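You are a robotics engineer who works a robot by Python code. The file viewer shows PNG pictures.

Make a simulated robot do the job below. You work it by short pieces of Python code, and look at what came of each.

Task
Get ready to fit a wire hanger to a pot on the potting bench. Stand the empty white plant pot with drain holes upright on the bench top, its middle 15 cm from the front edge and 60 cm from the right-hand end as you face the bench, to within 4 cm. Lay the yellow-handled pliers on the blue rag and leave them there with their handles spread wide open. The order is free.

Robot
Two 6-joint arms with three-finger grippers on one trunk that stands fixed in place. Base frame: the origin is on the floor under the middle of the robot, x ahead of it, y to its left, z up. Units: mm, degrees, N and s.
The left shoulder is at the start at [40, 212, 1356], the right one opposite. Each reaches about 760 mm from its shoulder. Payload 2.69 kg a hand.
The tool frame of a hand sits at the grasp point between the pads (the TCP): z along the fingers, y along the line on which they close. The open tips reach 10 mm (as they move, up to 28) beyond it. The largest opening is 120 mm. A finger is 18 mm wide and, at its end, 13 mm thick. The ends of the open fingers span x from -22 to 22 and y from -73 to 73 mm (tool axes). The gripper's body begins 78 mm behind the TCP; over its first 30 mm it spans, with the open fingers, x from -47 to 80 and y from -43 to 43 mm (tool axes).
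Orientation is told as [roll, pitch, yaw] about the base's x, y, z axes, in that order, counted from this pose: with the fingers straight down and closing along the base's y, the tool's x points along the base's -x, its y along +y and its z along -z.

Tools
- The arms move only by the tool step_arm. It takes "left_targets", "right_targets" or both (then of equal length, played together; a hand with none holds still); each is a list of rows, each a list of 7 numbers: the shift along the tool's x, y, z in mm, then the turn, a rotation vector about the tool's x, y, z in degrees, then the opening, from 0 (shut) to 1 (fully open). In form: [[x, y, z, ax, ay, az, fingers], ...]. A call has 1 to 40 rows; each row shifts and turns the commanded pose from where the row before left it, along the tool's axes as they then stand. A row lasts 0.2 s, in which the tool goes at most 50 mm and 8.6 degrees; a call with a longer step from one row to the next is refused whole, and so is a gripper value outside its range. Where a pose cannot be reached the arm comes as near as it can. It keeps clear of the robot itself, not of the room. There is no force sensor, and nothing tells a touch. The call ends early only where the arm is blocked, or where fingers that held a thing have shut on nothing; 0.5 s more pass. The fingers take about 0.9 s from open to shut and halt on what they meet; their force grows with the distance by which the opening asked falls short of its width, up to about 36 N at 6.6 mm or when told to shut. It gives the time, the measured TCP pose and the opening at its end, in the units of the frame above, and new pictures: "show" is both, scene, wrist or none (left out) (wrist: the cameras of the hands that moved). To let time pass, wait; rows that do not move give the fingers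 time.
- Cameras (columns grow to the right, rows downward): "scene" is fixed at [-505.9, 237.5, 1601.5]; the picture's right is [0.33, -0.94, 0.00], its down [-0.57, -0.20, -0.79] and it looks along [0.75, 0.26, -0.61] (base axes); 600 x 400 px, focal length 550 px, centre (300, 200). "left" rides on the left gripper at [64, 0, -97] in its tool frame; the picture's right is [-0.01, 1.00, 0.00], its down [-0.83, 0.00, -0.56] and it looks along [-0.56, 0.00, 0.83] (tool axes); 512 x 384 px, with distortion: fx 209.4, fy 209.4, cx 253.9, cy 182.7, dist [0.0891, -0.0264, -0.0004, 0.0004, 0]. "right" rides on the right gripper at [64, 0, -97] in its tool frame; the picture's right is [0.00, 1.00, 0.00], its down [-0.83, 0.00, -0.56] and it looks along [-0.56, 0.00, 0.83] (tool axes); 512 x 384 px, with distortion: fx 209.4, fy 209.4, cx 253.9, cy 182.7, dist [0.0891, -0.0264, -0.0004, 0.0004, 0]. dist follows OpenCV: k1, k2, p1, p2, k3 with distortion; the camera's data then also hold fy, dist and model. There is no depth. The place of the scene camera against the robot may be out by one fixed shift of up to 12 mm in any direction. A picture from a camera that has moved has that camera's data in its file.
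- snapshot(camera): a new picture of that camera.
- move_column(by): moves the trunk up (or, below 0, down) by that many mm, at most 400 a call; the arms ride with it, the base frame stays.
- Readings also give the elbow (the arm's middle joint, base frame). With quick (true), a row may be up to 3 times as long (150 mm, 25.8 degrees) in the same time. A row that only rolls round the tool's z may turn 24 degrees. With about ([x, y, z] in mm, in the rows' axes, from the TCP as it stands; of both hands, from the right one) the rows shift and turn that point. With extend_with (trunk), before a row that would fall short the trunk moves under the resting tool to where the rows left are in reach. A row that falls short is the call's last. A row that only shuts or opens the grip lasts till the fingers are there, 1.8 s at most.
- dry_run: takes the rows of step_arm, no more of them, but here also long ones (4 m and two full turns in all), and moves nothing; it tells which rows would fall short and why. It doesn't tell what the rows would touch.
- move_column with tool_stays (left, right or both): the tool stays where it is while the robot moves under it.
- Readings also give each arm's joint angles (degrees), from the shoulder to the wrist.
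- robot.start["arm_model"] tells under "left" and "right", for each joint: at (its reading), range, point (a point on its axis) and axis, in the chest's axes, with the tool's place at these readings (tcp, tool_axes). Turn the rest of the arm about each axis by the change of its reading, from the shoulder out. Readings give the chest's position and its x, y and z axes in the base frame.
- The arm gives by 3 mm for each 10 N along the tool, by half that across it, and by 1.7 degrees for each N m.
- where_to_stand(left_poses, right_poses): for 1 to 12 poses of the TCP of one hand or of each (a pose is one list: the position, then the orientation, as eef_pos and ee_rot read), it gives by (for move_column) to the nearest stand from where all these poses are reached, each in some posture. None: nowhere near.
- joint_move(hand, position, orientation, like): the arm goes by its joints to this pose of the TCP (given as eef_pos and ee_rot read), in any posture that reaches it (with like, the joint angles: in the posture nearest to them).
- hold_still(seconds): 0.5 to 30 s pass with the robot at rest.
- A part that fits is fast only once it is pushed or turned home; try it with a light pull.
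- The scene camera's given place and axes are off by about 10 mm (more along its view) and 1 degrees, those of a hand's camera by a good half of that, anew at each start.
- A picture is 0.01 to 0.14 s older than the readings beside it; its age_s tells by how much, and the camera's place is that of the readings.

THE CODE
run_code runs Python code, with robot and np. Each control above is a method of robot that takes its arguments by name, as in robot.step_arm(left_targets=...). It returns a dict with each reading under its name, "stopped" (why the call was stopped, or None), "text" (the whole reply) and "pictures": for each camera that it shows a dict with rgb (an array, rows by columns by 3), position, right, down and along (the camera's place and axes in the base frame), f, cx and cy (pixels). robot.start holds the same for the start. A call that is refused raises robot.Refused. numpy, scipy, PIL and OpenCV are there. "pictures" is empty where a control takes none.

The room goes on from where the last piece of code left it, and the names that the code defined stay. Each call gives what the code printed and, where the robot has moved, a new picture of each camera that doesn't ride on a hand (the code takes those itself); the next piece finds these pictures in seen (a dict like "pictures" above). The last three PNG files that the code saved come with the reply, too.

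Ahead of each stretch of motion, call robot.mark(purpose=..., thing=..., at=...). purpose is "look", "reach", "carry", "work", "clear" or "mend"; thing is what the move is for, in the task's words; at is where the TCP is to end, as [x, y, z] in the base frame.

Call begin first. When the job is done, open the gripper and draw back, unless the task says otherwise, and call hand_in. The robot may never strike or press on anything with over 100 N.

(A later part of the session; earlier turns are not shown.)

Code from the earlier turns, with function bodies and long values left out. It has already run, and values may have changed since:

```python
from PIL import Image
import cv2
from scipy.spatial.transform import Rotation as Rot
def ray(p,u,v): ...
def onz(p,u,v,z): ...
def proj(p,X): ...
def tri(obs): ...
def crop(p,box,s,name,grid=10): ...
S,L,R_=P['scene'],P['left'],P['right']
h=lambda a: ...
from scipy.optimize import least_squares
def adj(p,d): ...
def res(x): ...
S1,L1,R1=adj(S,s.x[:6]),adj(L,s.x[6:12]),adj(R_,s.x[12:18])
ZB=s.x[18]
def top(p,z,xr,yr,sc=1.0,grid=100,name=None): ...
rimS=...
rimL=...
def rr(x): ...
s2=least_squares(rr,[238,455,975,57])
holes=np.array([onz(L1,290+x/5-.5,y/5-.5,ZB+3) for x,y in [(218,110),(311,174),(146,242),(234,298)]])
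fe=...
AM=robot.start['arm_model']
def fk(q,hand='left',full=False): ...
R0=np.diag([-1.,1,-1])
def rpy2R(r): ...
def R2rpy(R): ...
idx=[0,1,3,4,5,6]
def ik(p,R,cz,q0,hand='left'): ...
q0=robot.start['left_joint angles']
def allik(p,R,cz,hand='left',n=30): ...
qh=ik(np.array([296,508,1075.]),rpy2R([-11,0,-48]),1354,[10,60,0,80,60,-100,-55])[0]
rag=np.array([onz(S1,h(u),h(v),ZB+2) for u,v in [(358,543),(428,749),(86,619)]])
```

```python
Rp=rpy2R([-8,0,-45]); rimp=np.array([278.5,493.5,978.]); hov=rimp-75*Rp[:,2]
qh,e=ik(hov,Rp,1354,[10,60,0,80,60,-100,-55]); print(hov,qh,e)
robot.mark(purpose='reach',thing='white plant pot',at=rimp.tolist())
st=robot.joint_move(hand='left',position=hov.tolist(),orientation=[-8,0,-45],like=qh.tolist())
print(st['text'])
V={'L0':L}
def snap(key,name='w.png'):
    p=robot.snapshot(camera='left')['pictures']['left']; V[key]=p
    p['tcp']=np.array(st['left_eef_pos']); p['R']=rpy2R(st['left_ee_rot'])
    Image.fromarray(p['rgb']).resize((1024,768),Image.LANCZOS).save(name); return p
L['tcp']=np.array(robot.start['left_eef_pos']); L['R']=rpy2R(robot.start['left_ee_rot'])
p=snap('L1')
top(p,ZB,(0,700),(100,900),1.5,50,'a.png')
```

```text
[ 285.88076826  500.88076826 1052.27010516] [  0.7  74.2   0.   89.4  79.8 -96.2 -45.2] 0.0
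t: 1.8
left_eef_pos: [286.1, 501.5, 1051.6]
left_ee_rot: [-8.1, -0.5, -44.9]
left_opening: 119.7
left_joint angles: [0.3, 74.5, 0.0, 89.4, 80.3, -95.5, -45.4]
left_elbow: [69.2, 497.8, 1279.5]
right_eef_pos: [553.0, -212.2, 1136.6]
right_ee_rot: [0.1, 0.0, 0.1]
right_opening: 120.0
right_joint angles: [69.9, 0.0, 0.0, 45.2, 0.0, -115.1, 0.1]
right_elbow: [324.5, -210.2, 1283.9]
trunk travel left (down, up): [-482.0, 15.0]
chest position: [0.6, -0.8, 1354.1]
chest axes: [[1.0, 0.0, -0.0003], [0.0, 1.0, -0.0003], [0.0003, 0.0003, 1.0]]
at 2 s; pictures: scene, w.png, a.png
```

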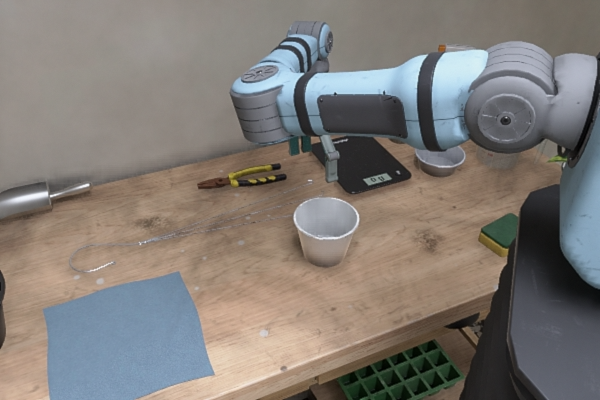

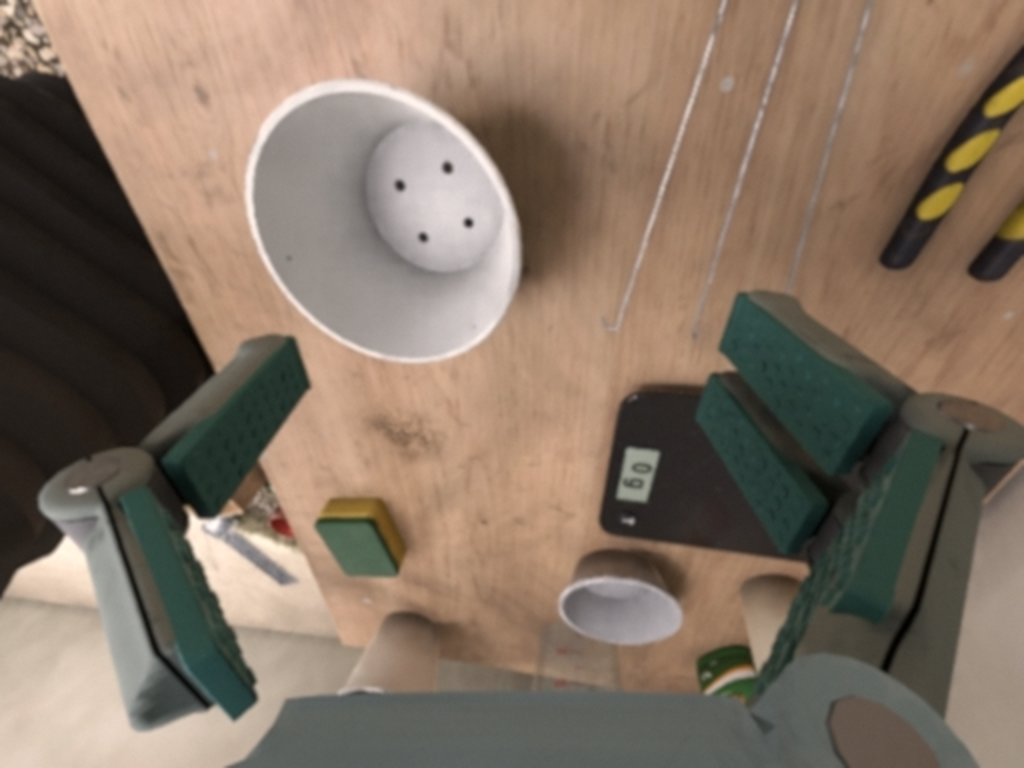

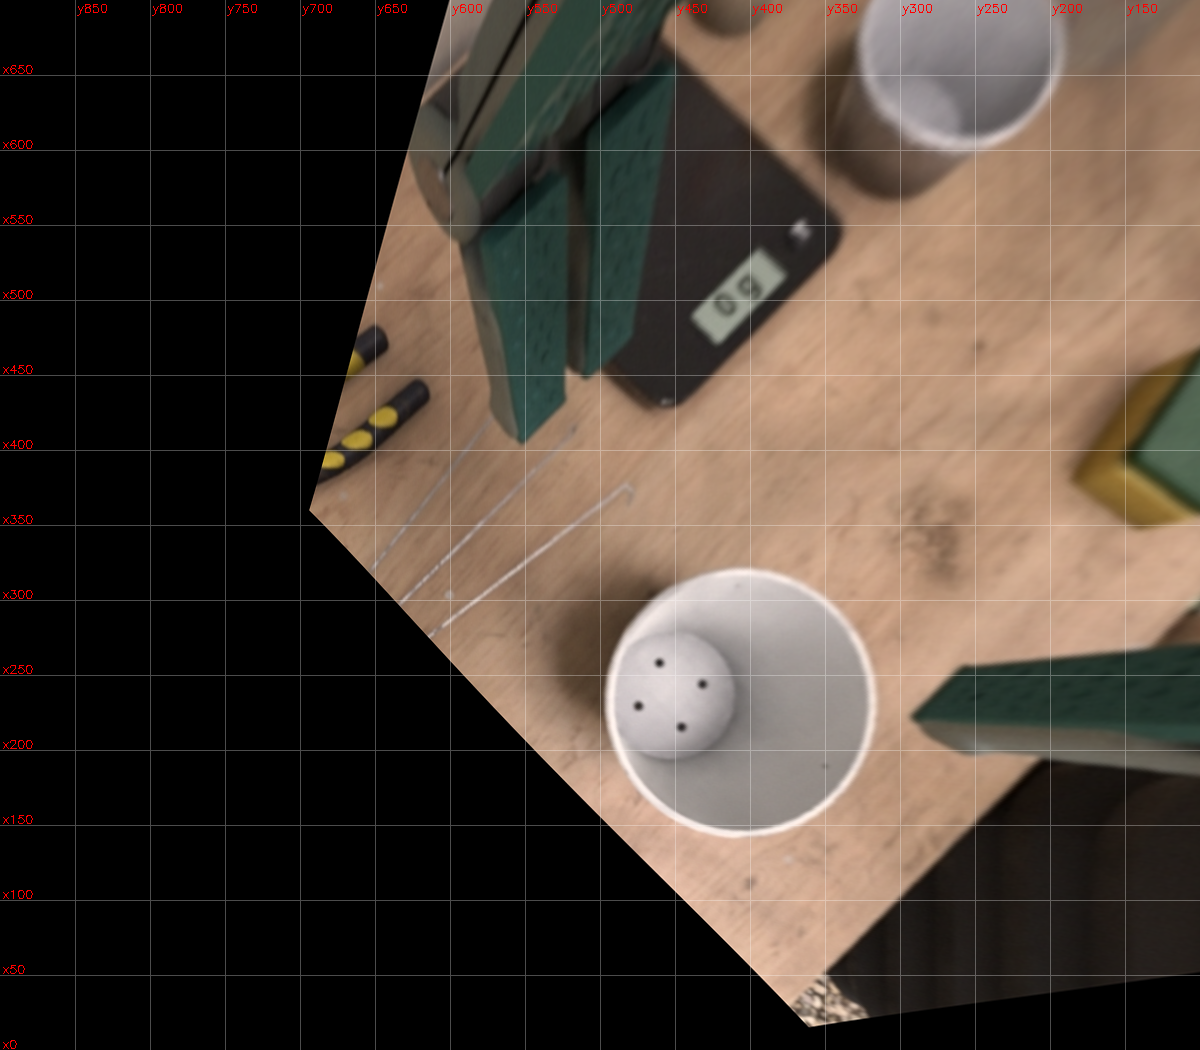

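```python
def madj(p,d):
    # mount correction in tool axes
    R=p['R']; return adj(p,np.r_[R@d[:3],R@d[3:6]])
def hp(a,s=5):
    g=cv2.cvtColor(a,cv2.COLOR_RGB2GRAY).astype(np.float32); g=np.log(g+10)
    return cv2.GaussianBlur(g,(0,0),1.2)-cv2.GaussianBlur(g,(0,0),s)
def woodmask(a):
    a=cv2.GaussianBlur(a,(0,0),1).astype(float)+1; r,g,b=a[...,0],a[...,1],a[...,2]
    return ((r/g>1.12)&(r/g<1.45)&(g/b>1.08)&(g/b<1.5)&(r>95)).astype(np.uint8)
def match(pa,pb,z,xr,yr,w=20,sr=10,thr=.7,step=20):
    A=top(pa,z,xr,yr,1,0);B=top(pb,z,xr,yr,1,0); ha,hb=hp(A),hp(B)
    m=cv2.erode(woodmask(A)&woodmask(B),np.ones((2*w+15,2*w+15),np.uint8)); out=[]
    for r in range(w+sr,A.shape[0]-w-sr,step):
        for c in range(w+sr,A.shape[1]-w-sr,step):
            if not m[r,c]: continue
            cc=cv2.matchTemplate(hb[r-w-sr:r+w+sr+1,c-w-sr:c+w+sr+1],ha[r-w:r+w+1,c-w:c+w+1],cv2.TM_CCOEFF_NORMED)
            i,j=np.unravel_index(cc.argmax(),cc.shape)
            if cc[i,j]<thr or min(i,j)<1 or max(i,j)>2*sr-1: continue
            g=np.array([cc[i+1,j]-cc[i-1,j],cc[i,j+1]-cc[i,j-1]])/2
            hxy=(cc[i+1,j+1]+cc[i-1,j-1]-cc[i+1,j-1]-cc[i-1,j+1])/4
            H=np.array([[cc[i+1,j]+cc[i-1,j]-2*cc[i,j],hxy],[hxy,cc[i,j+1]+cc[i,j-1]-2*cc[i,j]]])
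            if np.linalg.eigvalsh(-H)[0]<.025: continue
            d=np.array([i-sr,j-sr])-np.linalg.solve(H,g)
            Xa=[xr[1]-r,yr[1]-c,z]; Xb=[xr[1]-r-d[0],yr[1]-c-d[1],z]
            out.append((proj(pa,Xa)[0],proj(pb,Xb)[0]))
    return out
M={}
M['L0','L1']=match(V['L0'],V['L1'],ZB,(150,620),(50,750)); print(len(M['L0','L1']))
def onzv(p,uv,z):
    K=np.array([[p['f'],0,p['cx']],[0,p['f'],p['cy']],[0,0,1]])
    xy=cv2.undistortPointsIter(np.array(uv,float).reshape(-1,1,2),K,np.array(p.get('dist',np.zeros(5)),float),None,None,(3,100,1e-9))[:,0]
    d=xy[:,:1]*p['right']+xy[:,1:]*p['down']+p['along']; o=np.array(p['position'])
    return o+d*((z-o[2])/d[:,2:])
def bundle():
    keys=sorted({k for pr in M for k in pr})
    def cams(x): return {k:adj(madj(V[k],x[:6]),x[7+6*i:13+6*i]) for i,k in enumerate(keys)}
    def f(x):
        cs=cams(x); r=[x[:3]/3.,x[3:6]/.4]
        for (a,b),m in M.items():
            if len(m)==0: continue
            m=np.array(m); d=(onzv(cs[a],m[:,0],x[6])-onzv(cs[b],m[:,1],x[6]))[:,:2].ravel()/.7
            r.append(d/(1+d*d/4)**.25)
        r.append((x[7:].reshape(-1,6)/[.4,.4,.4,.1,.1,.1]).ravel())
        return np.concatenate(r)
    s=least_squares(f,np.r_[np.zeros(6),884,np.zeros(6*len(keys))])
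    sd=np.sqrt(np.diag(np.linalg.inv(s.jac.T@s.jac)))
    print('mount',s.x[:6].round(2),'z',s.x[6].round(1),'sd',sd[:7].round(2),'rms',np.sqrt(np.mean(s.fun**2)).round(2))
    return s.x[:6],s.x[6],cams(s.x)
mo,zb,CS=bundle()
rim1=[(h(u),h(v)) for u,v in [(345,85),(290,103),(254,160),(254,230),(290,297),(350,346),(420,360),(490,330),(519,255),(497,180),(440,117),(395,93)]]
def rr(x):
    r=[]
    for p,pts in [(CS['L1'],rim1),(CS['L0'],rimL)]:
        for u,v in pts: r.append(np.linalg.norm(onz(p,u,v,x[2])[:2]-x[:2])-x[3])
    return r
s2=least_squares(rr,[238,455,975,57]); print('rim',s2.x.round(1),np.round(s2.fun,1))
print(onzv(CS['L0'],h(np.array([(53,417),(285,0),(150,250),(100,441),(240,502),(440,592)])),zb).round(1))
print(onzv(CS['L1'],h(np.array([(342,645),(38,0),(215,372),(440,661),(530,673)])),zb).round(1))
```

```text
92
mount [ 0.72  0.38 -0.15 -0.09 -0.37  0.01] z 882.7 sd [2.13 1.7  2.97 0.11 0.13 0.35 3.54] rms 0.32
rim [239.  456.9 972.8  58.3] [-0.   0.  -0.7 -0.  -0.1  0.7 -0.4  0.1  0.8  0.1 -0.4 -0.2  1.6 -0.
 -0.4 -1.1  0.   0.1 -0.3 -0.5  0.5  0.2 -0.2]
[[ 546.2 -149.8  882.7]
 [ 195.9  202.   882.7]
 [ 359.5   37.2  882.7]
 [ 582.6 -120.5  882.7]
 [ 694.5   -6.5  882.7]
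 [ 923.2  232.3  882.7]]
[[ 548.7 -155.1  882.7]
 [  33.   376.   882.7]
 [ 195.2  203.5  882.7]
 [ 660.1  -54.1  882.7]
 [ 749.    45.4  882.7]]
at 2 s; pictures: none, as the robot has not moved
```

```python
from scipy.spatial.transform import Slerp
cmd=[hov.copy(),Rp.copy(),1.0]
def seg(a,b,v=35,w=7,n=None,ease=True):
    ang=np.degrees(np.linalg.norm(Rot.from_matrix(a[1].T@b[1]).as_rotvec()))
    if n is None: n=max(1,int(np.ceil(max(np.linalg.norm(np.array(b[0])-a[0])/v,ang/w)*(1.25 if ease else 1))))
    sl=Slerp([0,1],Rot.from_matrix([a[1],b[1]])); out=[]
    for i in range(1,n+1):
        t=i/n
        if ease: t=.5*t+.5*(3*t*t-2*t**3)
        out.append([np.array(a[0])*(1-t)+np.array(b[0])*t,sl(min(t,1)).as_matrix(),a[2]*(1-t)+b[2]*t])
    return out
def torows(a,poses):
    rows=[]
    for b in poses:
        rows.append([*(a[1].T@(b[0]-a[0])),*np.degrees(Rot.from_matrix(a[1].T@b[1]).as_rotvec()),float(np.clip(b[2],0,1))]); a=b
    return [[float(x) for x in r] for r in rows]
def brief():
    print('t',st['t'],'stopped',st['stopped'],'pos',st['left_eef_pos'],'rot',st['left_ee_rot'],'open',st['left_opening'],'q',st['left_joint angles'],'chest',st['chest position'],'| cmd',cmd[0].round(1),R2rpy(cmd[1]).round(1))
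def run(poses,**kw):
    global st,cmd
    st=robot.step_arm(left_targets=torows(cmd,poses),**kw); cmd=[poses[-1][0].copy(),poses[-1][1].copy(),poses[-1][2]]; brief()
def grip(o): run([[cmd[0],cmd[1],o]])
rimp=np.array([278.4,495.4,975.])
robot.mark(purpose='reach',thing='white plant pot',at=rimp.tolist())
run(seg(cmd,[rimp,Rp,.25],v=22))
p=snap('L2','w.png')
```

```text
t 3.2 stopped None pos [278.6, 495.2, 974.4] rot [-8.3, -0.2, -45.2] open 29.5 q [-0.8, 62.4, 0.0, 84.3, 68.0, -92.9, -50.1] chest [0.5, -0.8, 1354.1] | cmd [278.4 495.4 975. ] [ -8.   0. -45.]
at 3 s; pictures: scene, w.png
```

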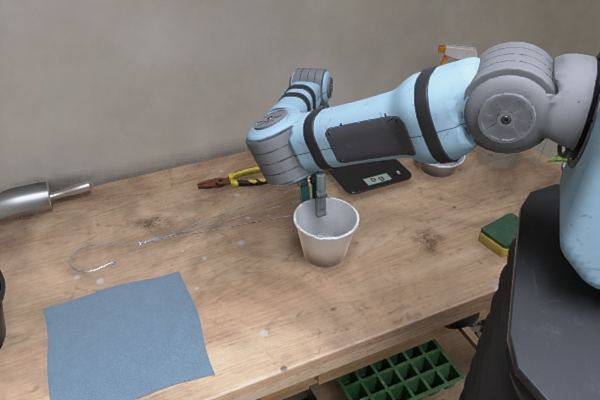

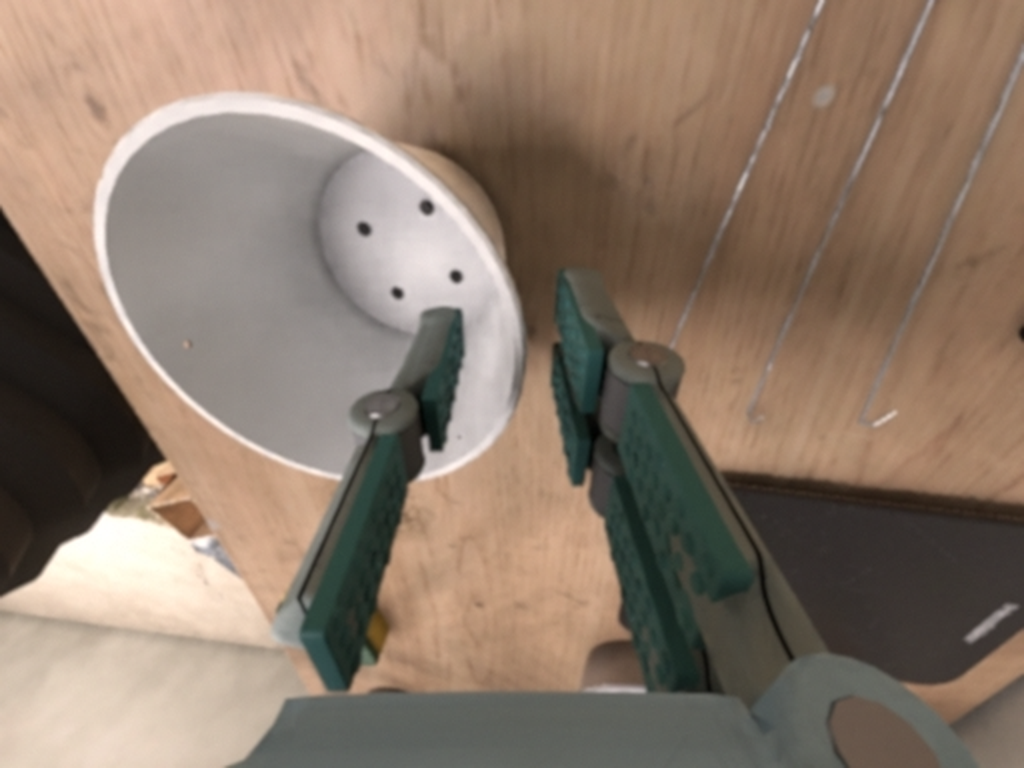

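```python
grip(0)
p=snap('L3','w.png')
M['L1','L2']=match(V['L1'],V['L2'],zb,(50,620),(150,750)); M['L0','L2']=match(V['L0'],V['L2'],zb,(150,620),(150,750)); print([len(m) for m in M.values()])
mo,zb,CS=bundle()
```

```text
t 3.9 stopped None pos [279.5, 495.0, 975.7] rot [-8.5, -0.1, -44.9] open 2.0 q [-0.4, 62.3, 0.0, 83.9, 68.1, -93.2, -50.4] chest [0.2, -1.4, 1354.2] | cmd [278.4 495.4 975. ] [ -8.   0. -45.]
[92, 36, 47]
mount [ 1.05  0.39 -0.19 -0.07 -0.38 -0.  ] z 882.6 sd [1.63 1.59 2.96 0.09 0.1  0.35 3.14] rms 0.3
at 4 s; pictures: scene, w.png
```

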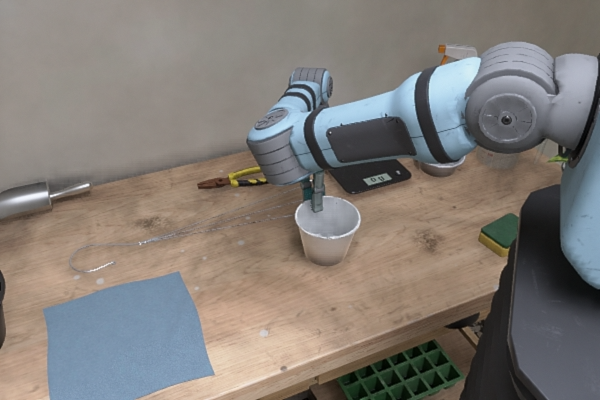

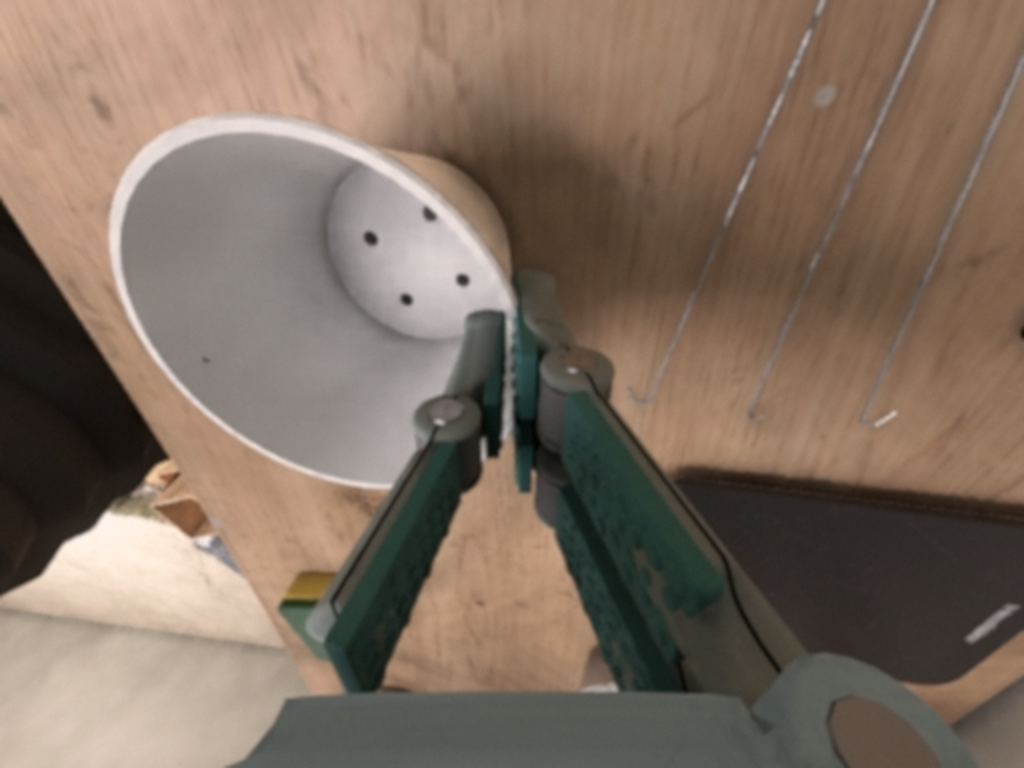

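```python
hc=onzv(madj(V['L3'],mo),h(np.array([(371,238),(430,214),(462,280),(406,299)])),zb+2).mean(0); print(hc)
goal=np.array([236.,378.]); d=np.r_[goal-hc[:2],0]; a=cmd[0].copy()
poses=[[a+d*s+[0,0,z],Rp,0] for s,z in [(0.02,8),(.15,19),(.4,25),(.7,24),(.92,16),(1,7),(1,2),(1,0)]]
robot.mark(purpose='carry',thing='white plant pot',at=(a+d).tolist())
run(poses)
p=snap('L4','w.png')
```

```text
[240.60307455 451.63745253 884.63705244]
t 5.8 stopped None pos [273.8, 422.4, 975.7] rot [-8.3, 0.1, -45.0] open 2.0 q [-4.2, 58.5, 0.0, 101.5, 65.1, -96.7, -34.7] chest [0.4, -1.1, 1354.2] | cmd [273.8 421.8 975. ] [ -8.   0. -45.]
at 6 s; pictures: scene, w.png
```

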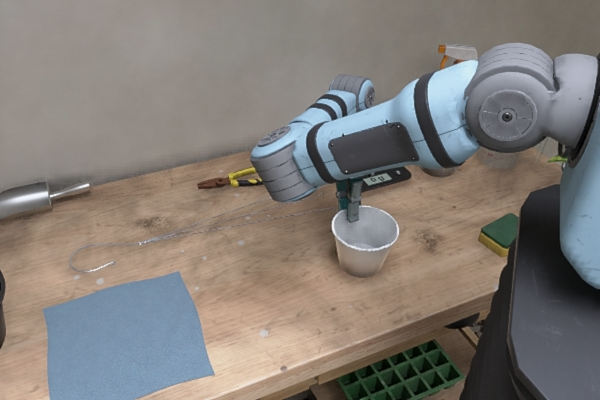

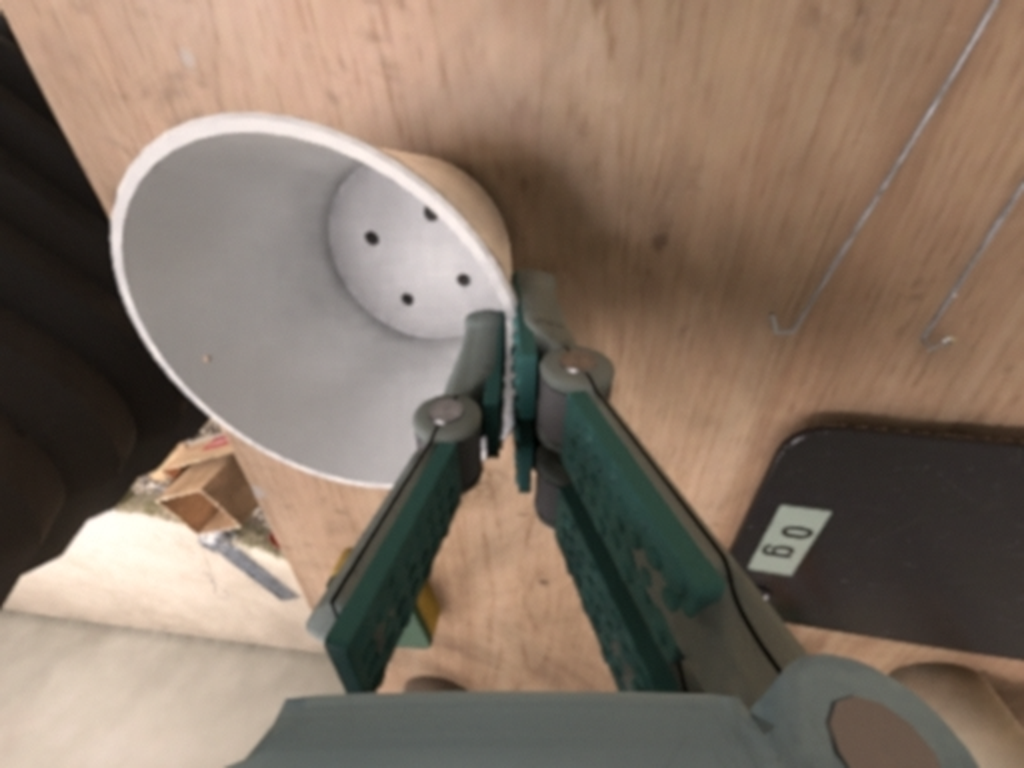

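```python
d0=[(290+x/5-.5,y/5-.5) for x,y in [(776,712),(701,747),(634,786)]]
d1=[(h(u),h(v)) for u,v in [(1010,96),(972,151),(939,202)]]
dots=np.array([tri([(CS['L0'],*a),(CS['L1'],*b)])[0] for a,b in zip(d0,d1)]); print(dots)
print(np.degrees(np.arctan2(*(dots[2]-dots[0])[[1,0]])),np.degrees(np.arctan2(*(dots[1]-dots[0])[[1,0]])))
Rg=rpy2R([14,0,-54]); gp=np.array([400,662,zb+7]); g=gp-23*Rg[:,2]
for cz in [1214,1194,1174,1154]: print(cz,ik(g,Rg,cz,[50,55,0,35,30,-85,-95]),ik(g-55*Rg[:,2],Rg,cz,[50,55,0,35,30,-85,-95]))
def bez(pts,n,Ra,Rb,oa,ob):
    from math import comb
    sl=Slerp([0,1],Rot.from_matrix([Ra,Rb])); k=len(pts)-1; out=[]
    for i in range(1,n+1):
        t=i/n; t=.5*t+.5*(3*t*t-2*t**3); s=min(1,3*t*t-2*t**3)
        out.append([sum(comb(k,j)*t**j*(1-t)**(k-j)*np.array(pts[j],float) for j in range(k+1)),sl(s).as_matrix(),oa+(ob-oa)*s])
    return out
def check(poses,cz,q=None):
    q=st['left_joint angles'] if q is None else q
    for p_,R__,o in poses:
        q,e=ik(p_,R__,cz,q); print(p_.round(),R2rpy(R__).round(),q,e)
hv=g-55*Rg[:,2]+[0,0,180]
path=bez([cmd[0],cmd[0]-130*Rp[:,2],hv],10,Rp,Rg,.25,.25)
check(path,1354)
rrows=[[0,-7,0,0,0,0,1]]*10
print(robot.dry_run(left_targets=torows(cmd,path),right_targets=rrows)['text'])
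```

```text
[[387.3 673.6 897.7]
 [401.6 657.8 894.9]
 [415.8 640.7 895.9]]
-49.0988796916623 -47.85291131078647
1214 (array([ 51. ,  54.3,   0. ,  31. ,  32.9, -81. , -98.4]), 0.0) (array([ 45. ,  59.7,   0. ,  48.3,  39.8, -92.9, -90.8]), 0.0)
1194 (array([ 51.4,  55.4,   0. ,  34.6,  33. , -84.9, -97.2]), 0.0) (array([ 48. ,  60.1,   0. ,  49. ,  38.4, -96. , -91.2]), 0.0)
1174 (array([ 52.8,  56.2,   0. ,  37. ,  32.5, -88.3, -96.6]), 0.0) (array([ 51.6,  60.2,   0. ,  49.2,  36.3, -99. , -91.9]), 0.0)
1154 (array([ 55.1,  56.7,   0. ,  38.5,  31.4, -91.4, -96.5]), 0.0) (array([  55.8,   59.9,    0. ,   48.8,   33.5, -101.9,  -93.1]), 0.0)
[276. 424. 991.] [ -8.  -0. -45.] [ -4.3  61.6   0.  103.2  67.9 -96.3 -33. ] 0.0
[ 280.  430. 1012.] [ -7.  -0. -46.] [ -4.2  66.1   0.  104.8  71.6 -95.2 -31.7] 0.0
[ 286.  442. 1036.] [ -4.  -0. -46.] [ -5.   72.4   0.  105.8  75.6 -92.  -31.3] 0.0
[ 295.  460. 1059.] [ -1.  -0. -48.] [ -8.1  81.3   0.  105.7  80.6 -84.8 -32.4] 0.0
[ 308.  485. 1082.] [  3.  -0. -50.] [-11.6  90.    0.  102.8  85.2 -76.9 -36. ] 2.9
[ 323.  517. 1102.] [  7.  -0. -51.] [ -7.5  90.    0.   97.4  84.1 -77.9 -42.8] 4.0
[ 340.  553. 1118.] [ 10.  -0. -53.] [-10.4  95.1   0.   90.4  88.5 -71.3 -50.5] 0.0
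[ 357.  590. 1131.] [ 13.  -0. -53.] [-24.3 106.8   0.   79.1 104.8 -57.9 -61.8] 0.0
[ 373.  624. 1140.] [ 14.  -0. -54.] [-37.  114.4   0.   64.9 124.  -52.6 -77.2] 0.0
[ 385.  651. 1145.] [ 14.   0. -54.] [-50.1 119.8   0.   49.1 143.7 -54.2 -92. ] 0.0
left hand would fall short: row 5 (row 5: the arm can't take that pose from this posture; short by 10.0 mm and 1.0 degrees; another posture of the arm reaches the last pose; with extend_with the robot looks for a place from which the rows are in reach)
at 6 s; pictures: scene
```

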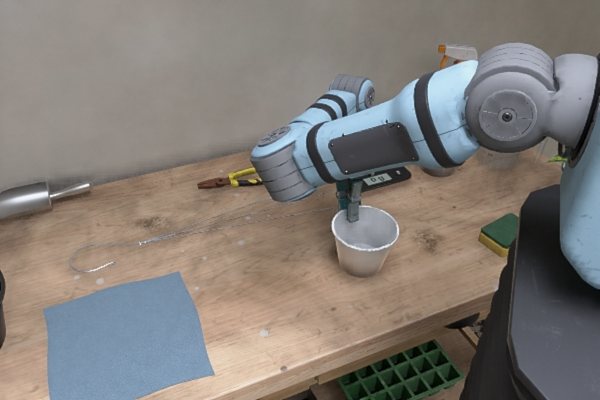

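```python
def bez(pts,n,Ra,Rb,oa,ob,pw=1):
    from math import comb
    sl=Slerp([0,1],Rot.from_matrix([Ra,Rb])); k=len(pts)-1; out=[]
    for i in range(1,n+1):
        t=i/n; t=.5*t+.5*(3*t*t-2*t**3); s=min(1,t**pw)
        out.append([sum(comb(k,j)*t**j*(1-t)**(k-j)*np.array(pts[j],float) for j in range(k+1)),sl(s).as_matrix(),oa+(ob-oa)*s])
    return out
Rg=rpy2R([13,0,-50]); gp=np.array([397,663,zb+7]); g=gp-23*Rg[:,2]
hv=g-50*Rg[:,2]+[0,0,180]
path=bez([cmd[0],cmd[0]-85*Rp[:,2],[370,530,1090],hv],11,Rp,Rg,.25,.25,1.8)
check(path,1354)
print(ik(g,Rg,1174,[50,55,0,35,30,-85,-95]))
ts=np.linspace(0,1,12); rrows=[[0,float(-70*d),0,0,0,0,1] for d in np.diff(3*ts**2-2*ts**3)]
print(robot.dry_run(left_targets=torows(cmd,path),right_targets=rrows)['text'])
print(np.round(torows(cmd,path),1))
```

```text
[276. 424. 989.] [ -8.  -0. -45.] [ -4.   61.    0.  102.8  67.4 -96.6 -33.4] 0.0
[ 281.  430. 1006.] [ -7.  -0. -45.] [ -2.6  63.6   0.  103.   69.9 -97.2 -32.9] 0.0
[ 290.  441. 1025.] [ -7.  -0. -45.] [  0.2  65.6   0.  101.8  71.6 -98.6 -33.9] 0.0
[ 303.  458. 1044.] [ -5.  -0. -46.] [   4.6   66.4    0.    98.8   71.5 -101.1  -36.9] 0.0
[ 318.  481. 1062.] [ -3.  -0. -46.] [  10.7   65.8    0.    93.8   69.  -104.2  -42.1] 0.0
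[ 335.  509. 1079.] [ -1.  -0. -47.] [  17.9   64.3    0.    87.1   64.1 -107.   -49.3] 0.0
[ 351.  540. 1094.] [  2.  -0. -47.] [  25.5   62.6    0.    79.2   57.6 -108.3  -57.9] 0.0
[ 365.  573. 1108.] [  5.  -0. -48.] [  33.2   61.1    0.    70.7   50.5 -107.6  -67.1] 0.0
[ 375.  604. 1121.] [  8.  -0. -49.] [  40.7   60.1    0.    61.9   43.7 -105.4  -75.9] 0.0
[ 381.  632. 1132.] [ 11.  -0. -50.] [  47.6   59.4    0.    53.6   37.8 -102.2  -83.6] 0.0
[ 384.  652. 1141.] [ 13.   0. -50.] [ 53.6  58.9   0.   46.6  33.1 -98.9 -89.5] 0.0
(array([ 54.7,  55.6,   0. ,  35.1,  29.9, -88.7, -93.5]), 0.0)
every row is in reach
[[  0.1   1.2 -14.2  -0.1  -0.    0.    0.2]
 [  0.5   5.3 -18.2  -0.4  -0.    0.1   0.2]
 [  1.4  11.5 -20.5  -0.9  -0.    0.2   0.2]
 [  3.1  18.7 -21.1  -1.4  -0.    0.3   0.2]
 [  5.5  25.5 -20.3  -2.   -0.    0.5   0.2]
 [  8.6  30.6 -18.5  -2.5  -0.    0.6   0.2]
 [ 11.9  33.1 -15.9  -2.8  -0.    0.7   0.2]
 [ 14.8  32.6 -13.1  -3.   -0.    0.7   0.2]
 [ 16.6  29.4 -10.3  -3.   -0.    0.7   0.2]
 [ 16.4  24.   -7.8  -2.7  -0.    0.6   0.2]
 [ 13.7  17.2  -5.4  -2.1  -0.    0.5   0.2]]
at 6 s; pictures: scene
```

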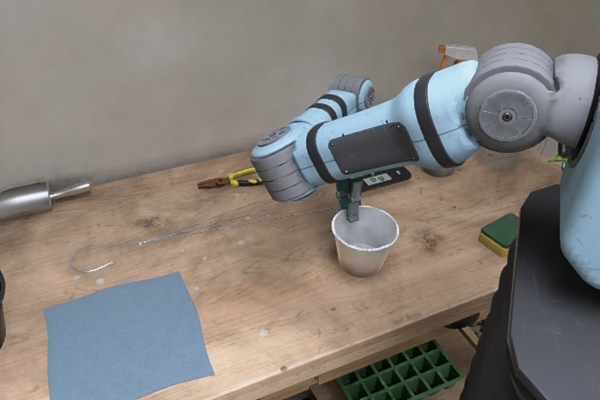

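```python
robot.mark(purpose='clear',thing='white plant pot',at=cmd[0].tolist())
grip(.25)
robot.mark(purpose='reach',thing='yellow-handled pliers',at=g.tolist())
run(path,right_targets=rrows)
print(st['right_eef_pos'],st['right_ee_rot'])
p=snap('L5','w.png')
pr=robot.snapshot(camera='right')['pictures']['right']; Image.fromarray(pr['rgb']).resize((1024,768),Image.LANCZOS).save('b.png')
top(madj(p,mo),zb,(100,700),(200,900),1.5,50,'a.png')
```

```text
t 6.3 stopped None pos [273.5, 422.3, 975.4] rot [-7.9, -0.1, -44.9] open 29.8 q [-4.7, 58.7, 0.0, 101.8, 65.0, -95.8, -34.6] chest [0.5, -0.8, 1354.1] | cmd [273.8 421.8 975. ] [ -8.   0. -45.]
t 9.2 stopped None pos [384.7, 652.6, 1140.8] rot [13.0, -0.3, -50.0] open 29.8 q [53.5, 59.0, 0.0, 46.6, 33.3, -99.1, -89.4] chest [0.4, -1.1, 1354.1] | cmd [ 384.4  652.4 1140.8] [ 13.   0. -50.]
[552.0, -282.7, 1137.1] [0.1, 0.0, 0.1]
at 9 s; pictures: scene, w.png, b.png, a.png
```

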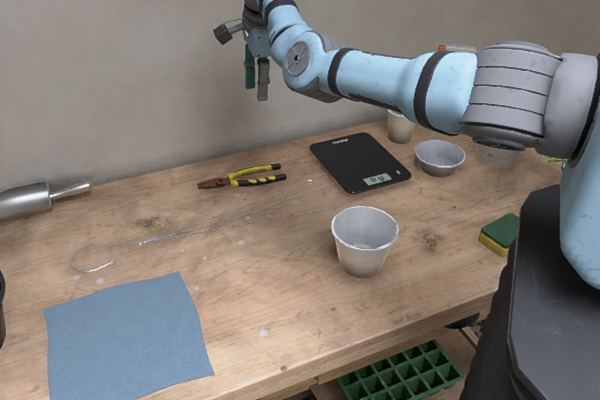

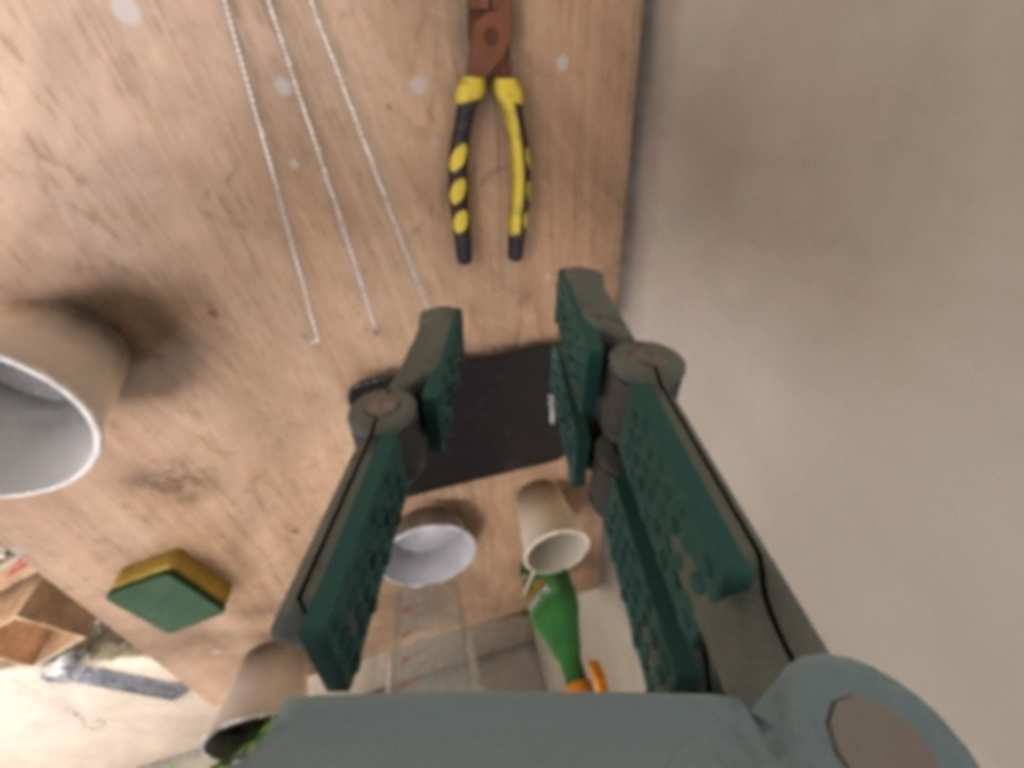

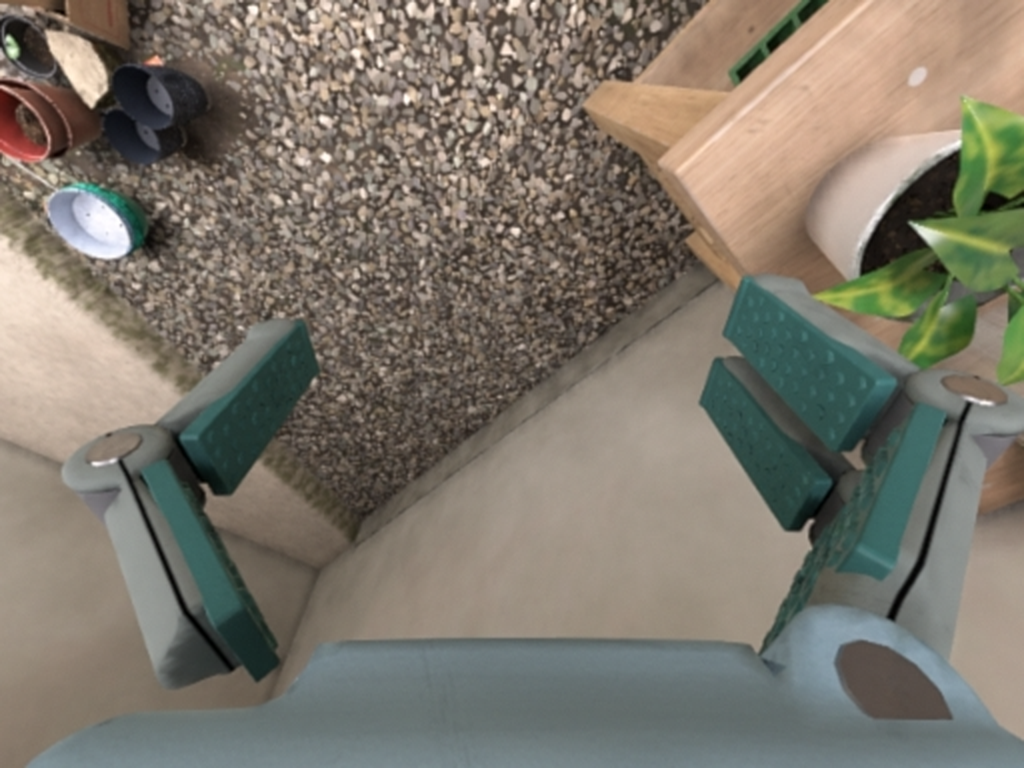

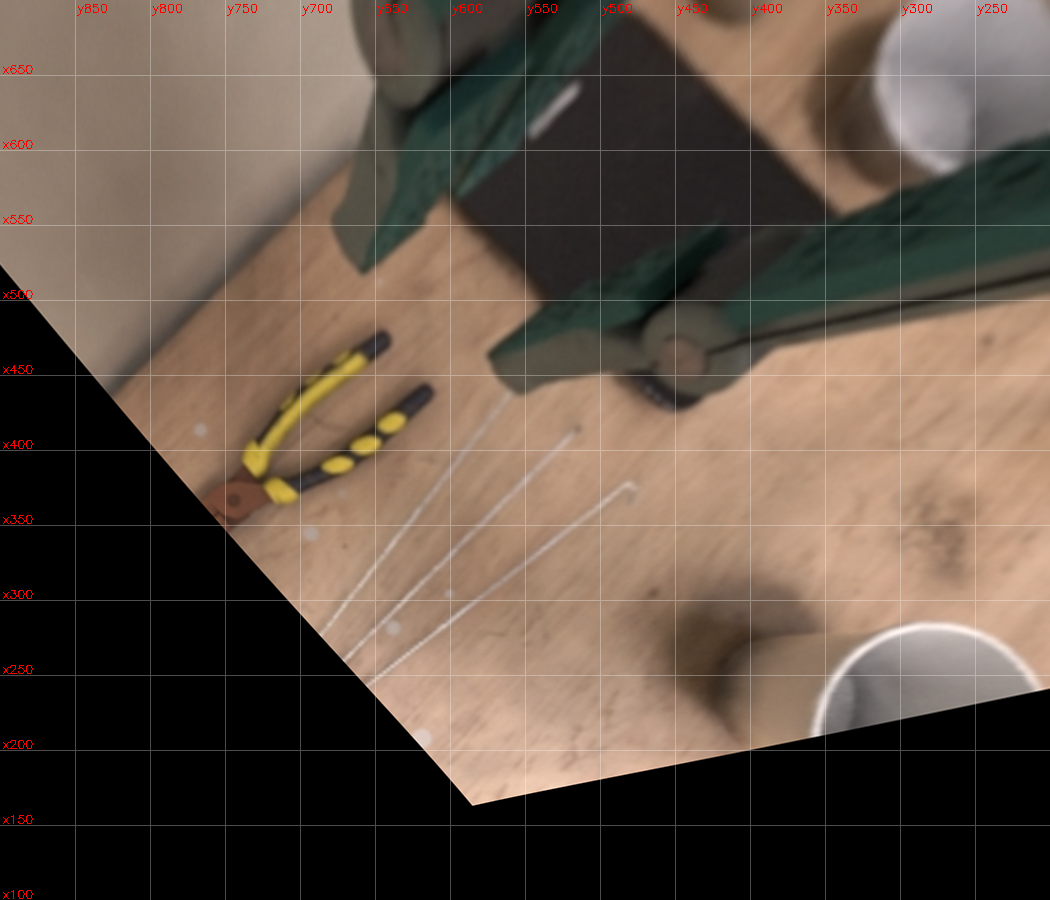

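```python
def column(by):
    global st,cmd
    st=robot.move_column(by=by); cmd[0]=cmd[0]+[0,0,by]; brief()
column(-180)
p=snap('L6','w.png')
for a,b in [('L5','L6'),('L0','L5'),('L1','L5'),('L2','L5'),('L2','L6'),('L1','L6'),('L4','L6'),('L4','L5')]:
    M[a,b]=match(madj(V[a],mo),madj(V[b],mo),zb,(150,620),(150,850),w=16,sr=6)
print({k:len(m) for k,m in M.items()})
mo,zb,CS=bundle()
top(CS['L6'],zb+7,(320,520),(570,800),4,20,'a.png')
```

```text
t 11.9 stopped None pos [384.0, 653.5, 961.5] rot [13.1, -0.2, -50.0] open 29.8 q [53.2, 59.0, 0.0, 46.9, 33.5, -99.0, -89.2] chest [0.6, 0.6, 1176.0] | cmd [384.4 652.4 960.8] [ 13.   0. -50.]
{('L0', 'L1'): 92, ('L1', 'L2'): 36, ('L0', 'L2'): 47, ('L5', 'L6'): 47, ('L0', 'L5'): 69, ('L1', 'L5'): 55, ('L2', 'L5'): 21, ('L2', 'L6'): 20, ('L1', 'L6'): 40, ('L4', 'L6'): 6, ('L4', 'L5'): 10}
mount [ 2.52  0.47 -1.45 -0.21 -0.39  0.03] z 882.7 sd [1.21 0.96 1.56 0.06 0.06 0.14 1.99] rms 0.41
at 12 s; pictures: scene, w.png, a.png
```

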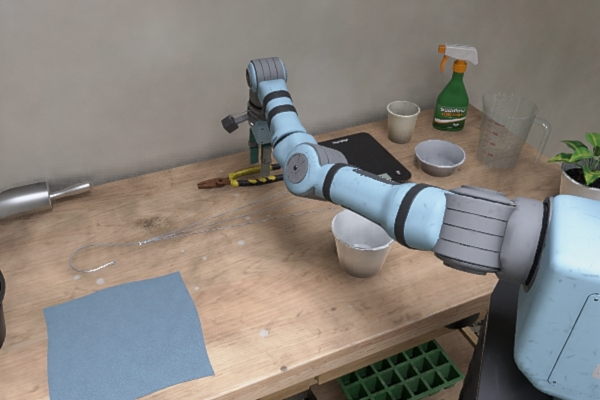

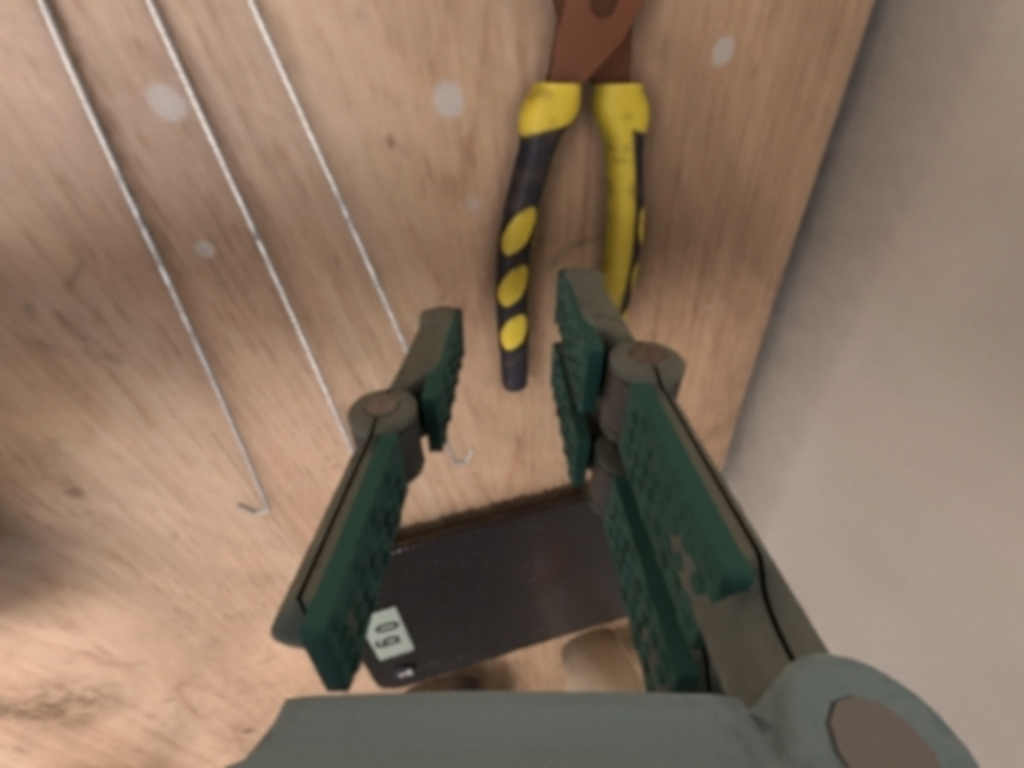

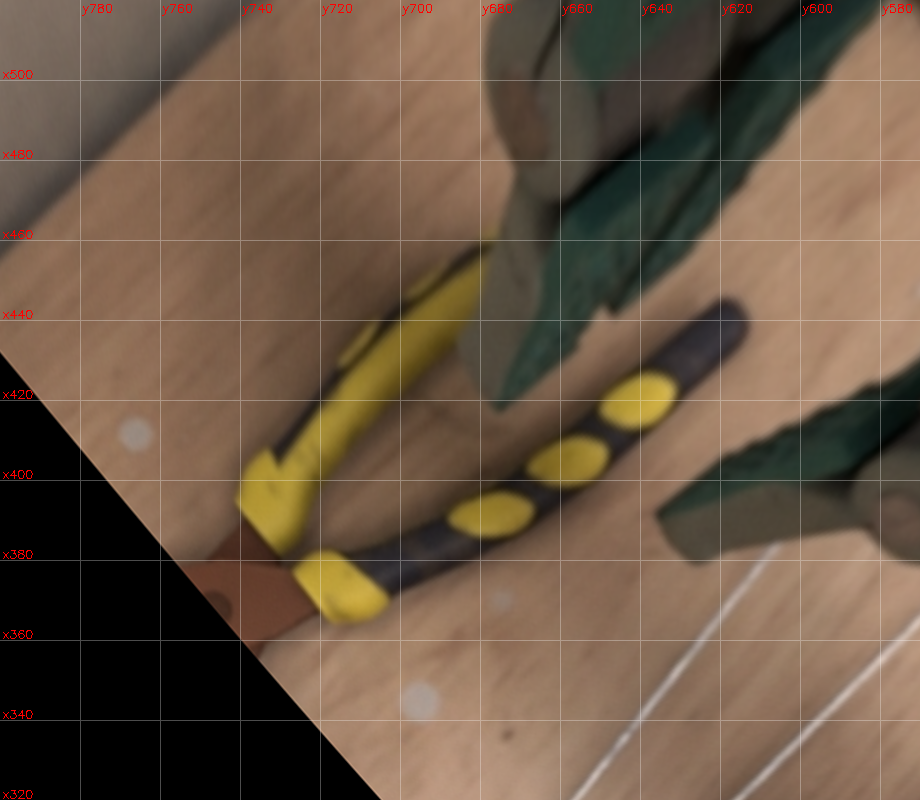

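```python
def toolcam(p):
    q=madj(p,mo); R=p['R']; o=dict(q); o['position']=R.T@(q['position']-p['tcp'])
    for k in ['right','down','along']: o[k]=R.T@q[k]
    return o
tc=toolcam(V['L6']); print(tc['position'])
for (u,v),x in [((461,309),9),((559,271),22),((423,312),9),((600,270),22),((463,350),-9),((553,345),-4)]:
    o,d=ray(tc,h(u),h(v)); print((o+d*(x-o[0])/d[0]).round(1))
def topf(p,org,yaw,z,sr,lr,sc=5,grid=10):
    a_=np.array([np.cos(np.radians(yaw)),np.sin(np.radians(yaw))]); l_=np.array([-a_[1],a_[0]])
    ss=np.arange(sr[1],sr[0],-1/sc); ls=np.arange(lr[1],lr[0],-1/sc); S_,L_=np.meshgrid(ss,ls,indexing='ij')
    X=np.c_[np.array(org)[:2]+S_.reshape(-1,1)*a_+L_.reshape(-1,1)*l_,np.full(S_.size,z)]
    uv=proj(p,X).reshape(*S_.shape,2).astype(np.float32); a=cv2.remap(p['rgb'],uv[...,0],uv[...,1],cv2.INTER_CUBIC); b=a.copy()
    for s_ in range(int(np.ceil(sr[0]/grid)*grid),sr[1],grid): r=int((sr[1]-s_)*sc); cv2.line(b,(0,r),(a.shape[1],r),(255,255,255),1)
    for l in range(int(np.ceil(lr[0]/grid)*grid),lr[1],grid): c=int((lr[1]-l)*sc); cv2.line(b,(c,0),(c,a.shape[0]),(255,255,255),1)
    a=cv2.addWeighted(a,.7,b,.3,0)
    for s_ in range(int(np.ceil(sr[0]/grid)*grid),sr[1],grid): cv2.putText(a,str(s_),(2,int((sr[1]-s_)*sc)-2),0,.4,(255,0,0),1)
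    for l in range(int(np.ceil(lr[0]/grid)*grid),lr[1],grid): cv2.putText(a,str(l),(int((lr[1]-l)*sc)+2,12),0,.4,(255,0,0),1)
    return a
piv=onz(CS['L5'],h(490),h(37),zb+13); print('pivot',piv, tri([(CS['L5'],h(490),h(37)),(CS['L0'],494,128.5)]))
for a,b,c,d in zip(d0,d1,[(518,231),(513,286),(514,333)],[(458,158),(458,191),(461,222)]): print(tri([(CS['L0'],*a),(CS['L1'],*b),(CS['L6'],h(c[0]),h(c[1])),(CS['L5'],h(d[0]),h(d[1]))]))
Image.fromarray(np.hstack([topf(CS[k],piv,-50,zb+8,(-20,160),(-45,45)) for k in ['L5','L6','L0']])).save('a.png')
crop(V['L6'],(190,120,330,250),7,'b.png')
```

```text
[ 64.30755571   0.24496598 -97.1075918 ]
[  9.  -14.   14.8]
[22.  13.7 10.9]
[  9.  -24.8  13. ]
[22.  24.7 11.2]
[ -9.  -15.1  21. ]
[-4.  13.9 15.5]
pivot [365.78153976 743.99998872 895.70280739] (array([365.9, 744.1, 895.3]), [0.0, 0.0])
(array([388.6, 677.1, 895.5]), [0.6, 0.6, 0.5, 0.2])
(array([401.4, 659.1, 895.7]), [0.4, 0.2, 0.3, 0.0])
(array([416. , 642.3, 896.2]), [0.2, 0.4, 0.4, 0.2])
at 12 s; pictures: a.png, b.png
```

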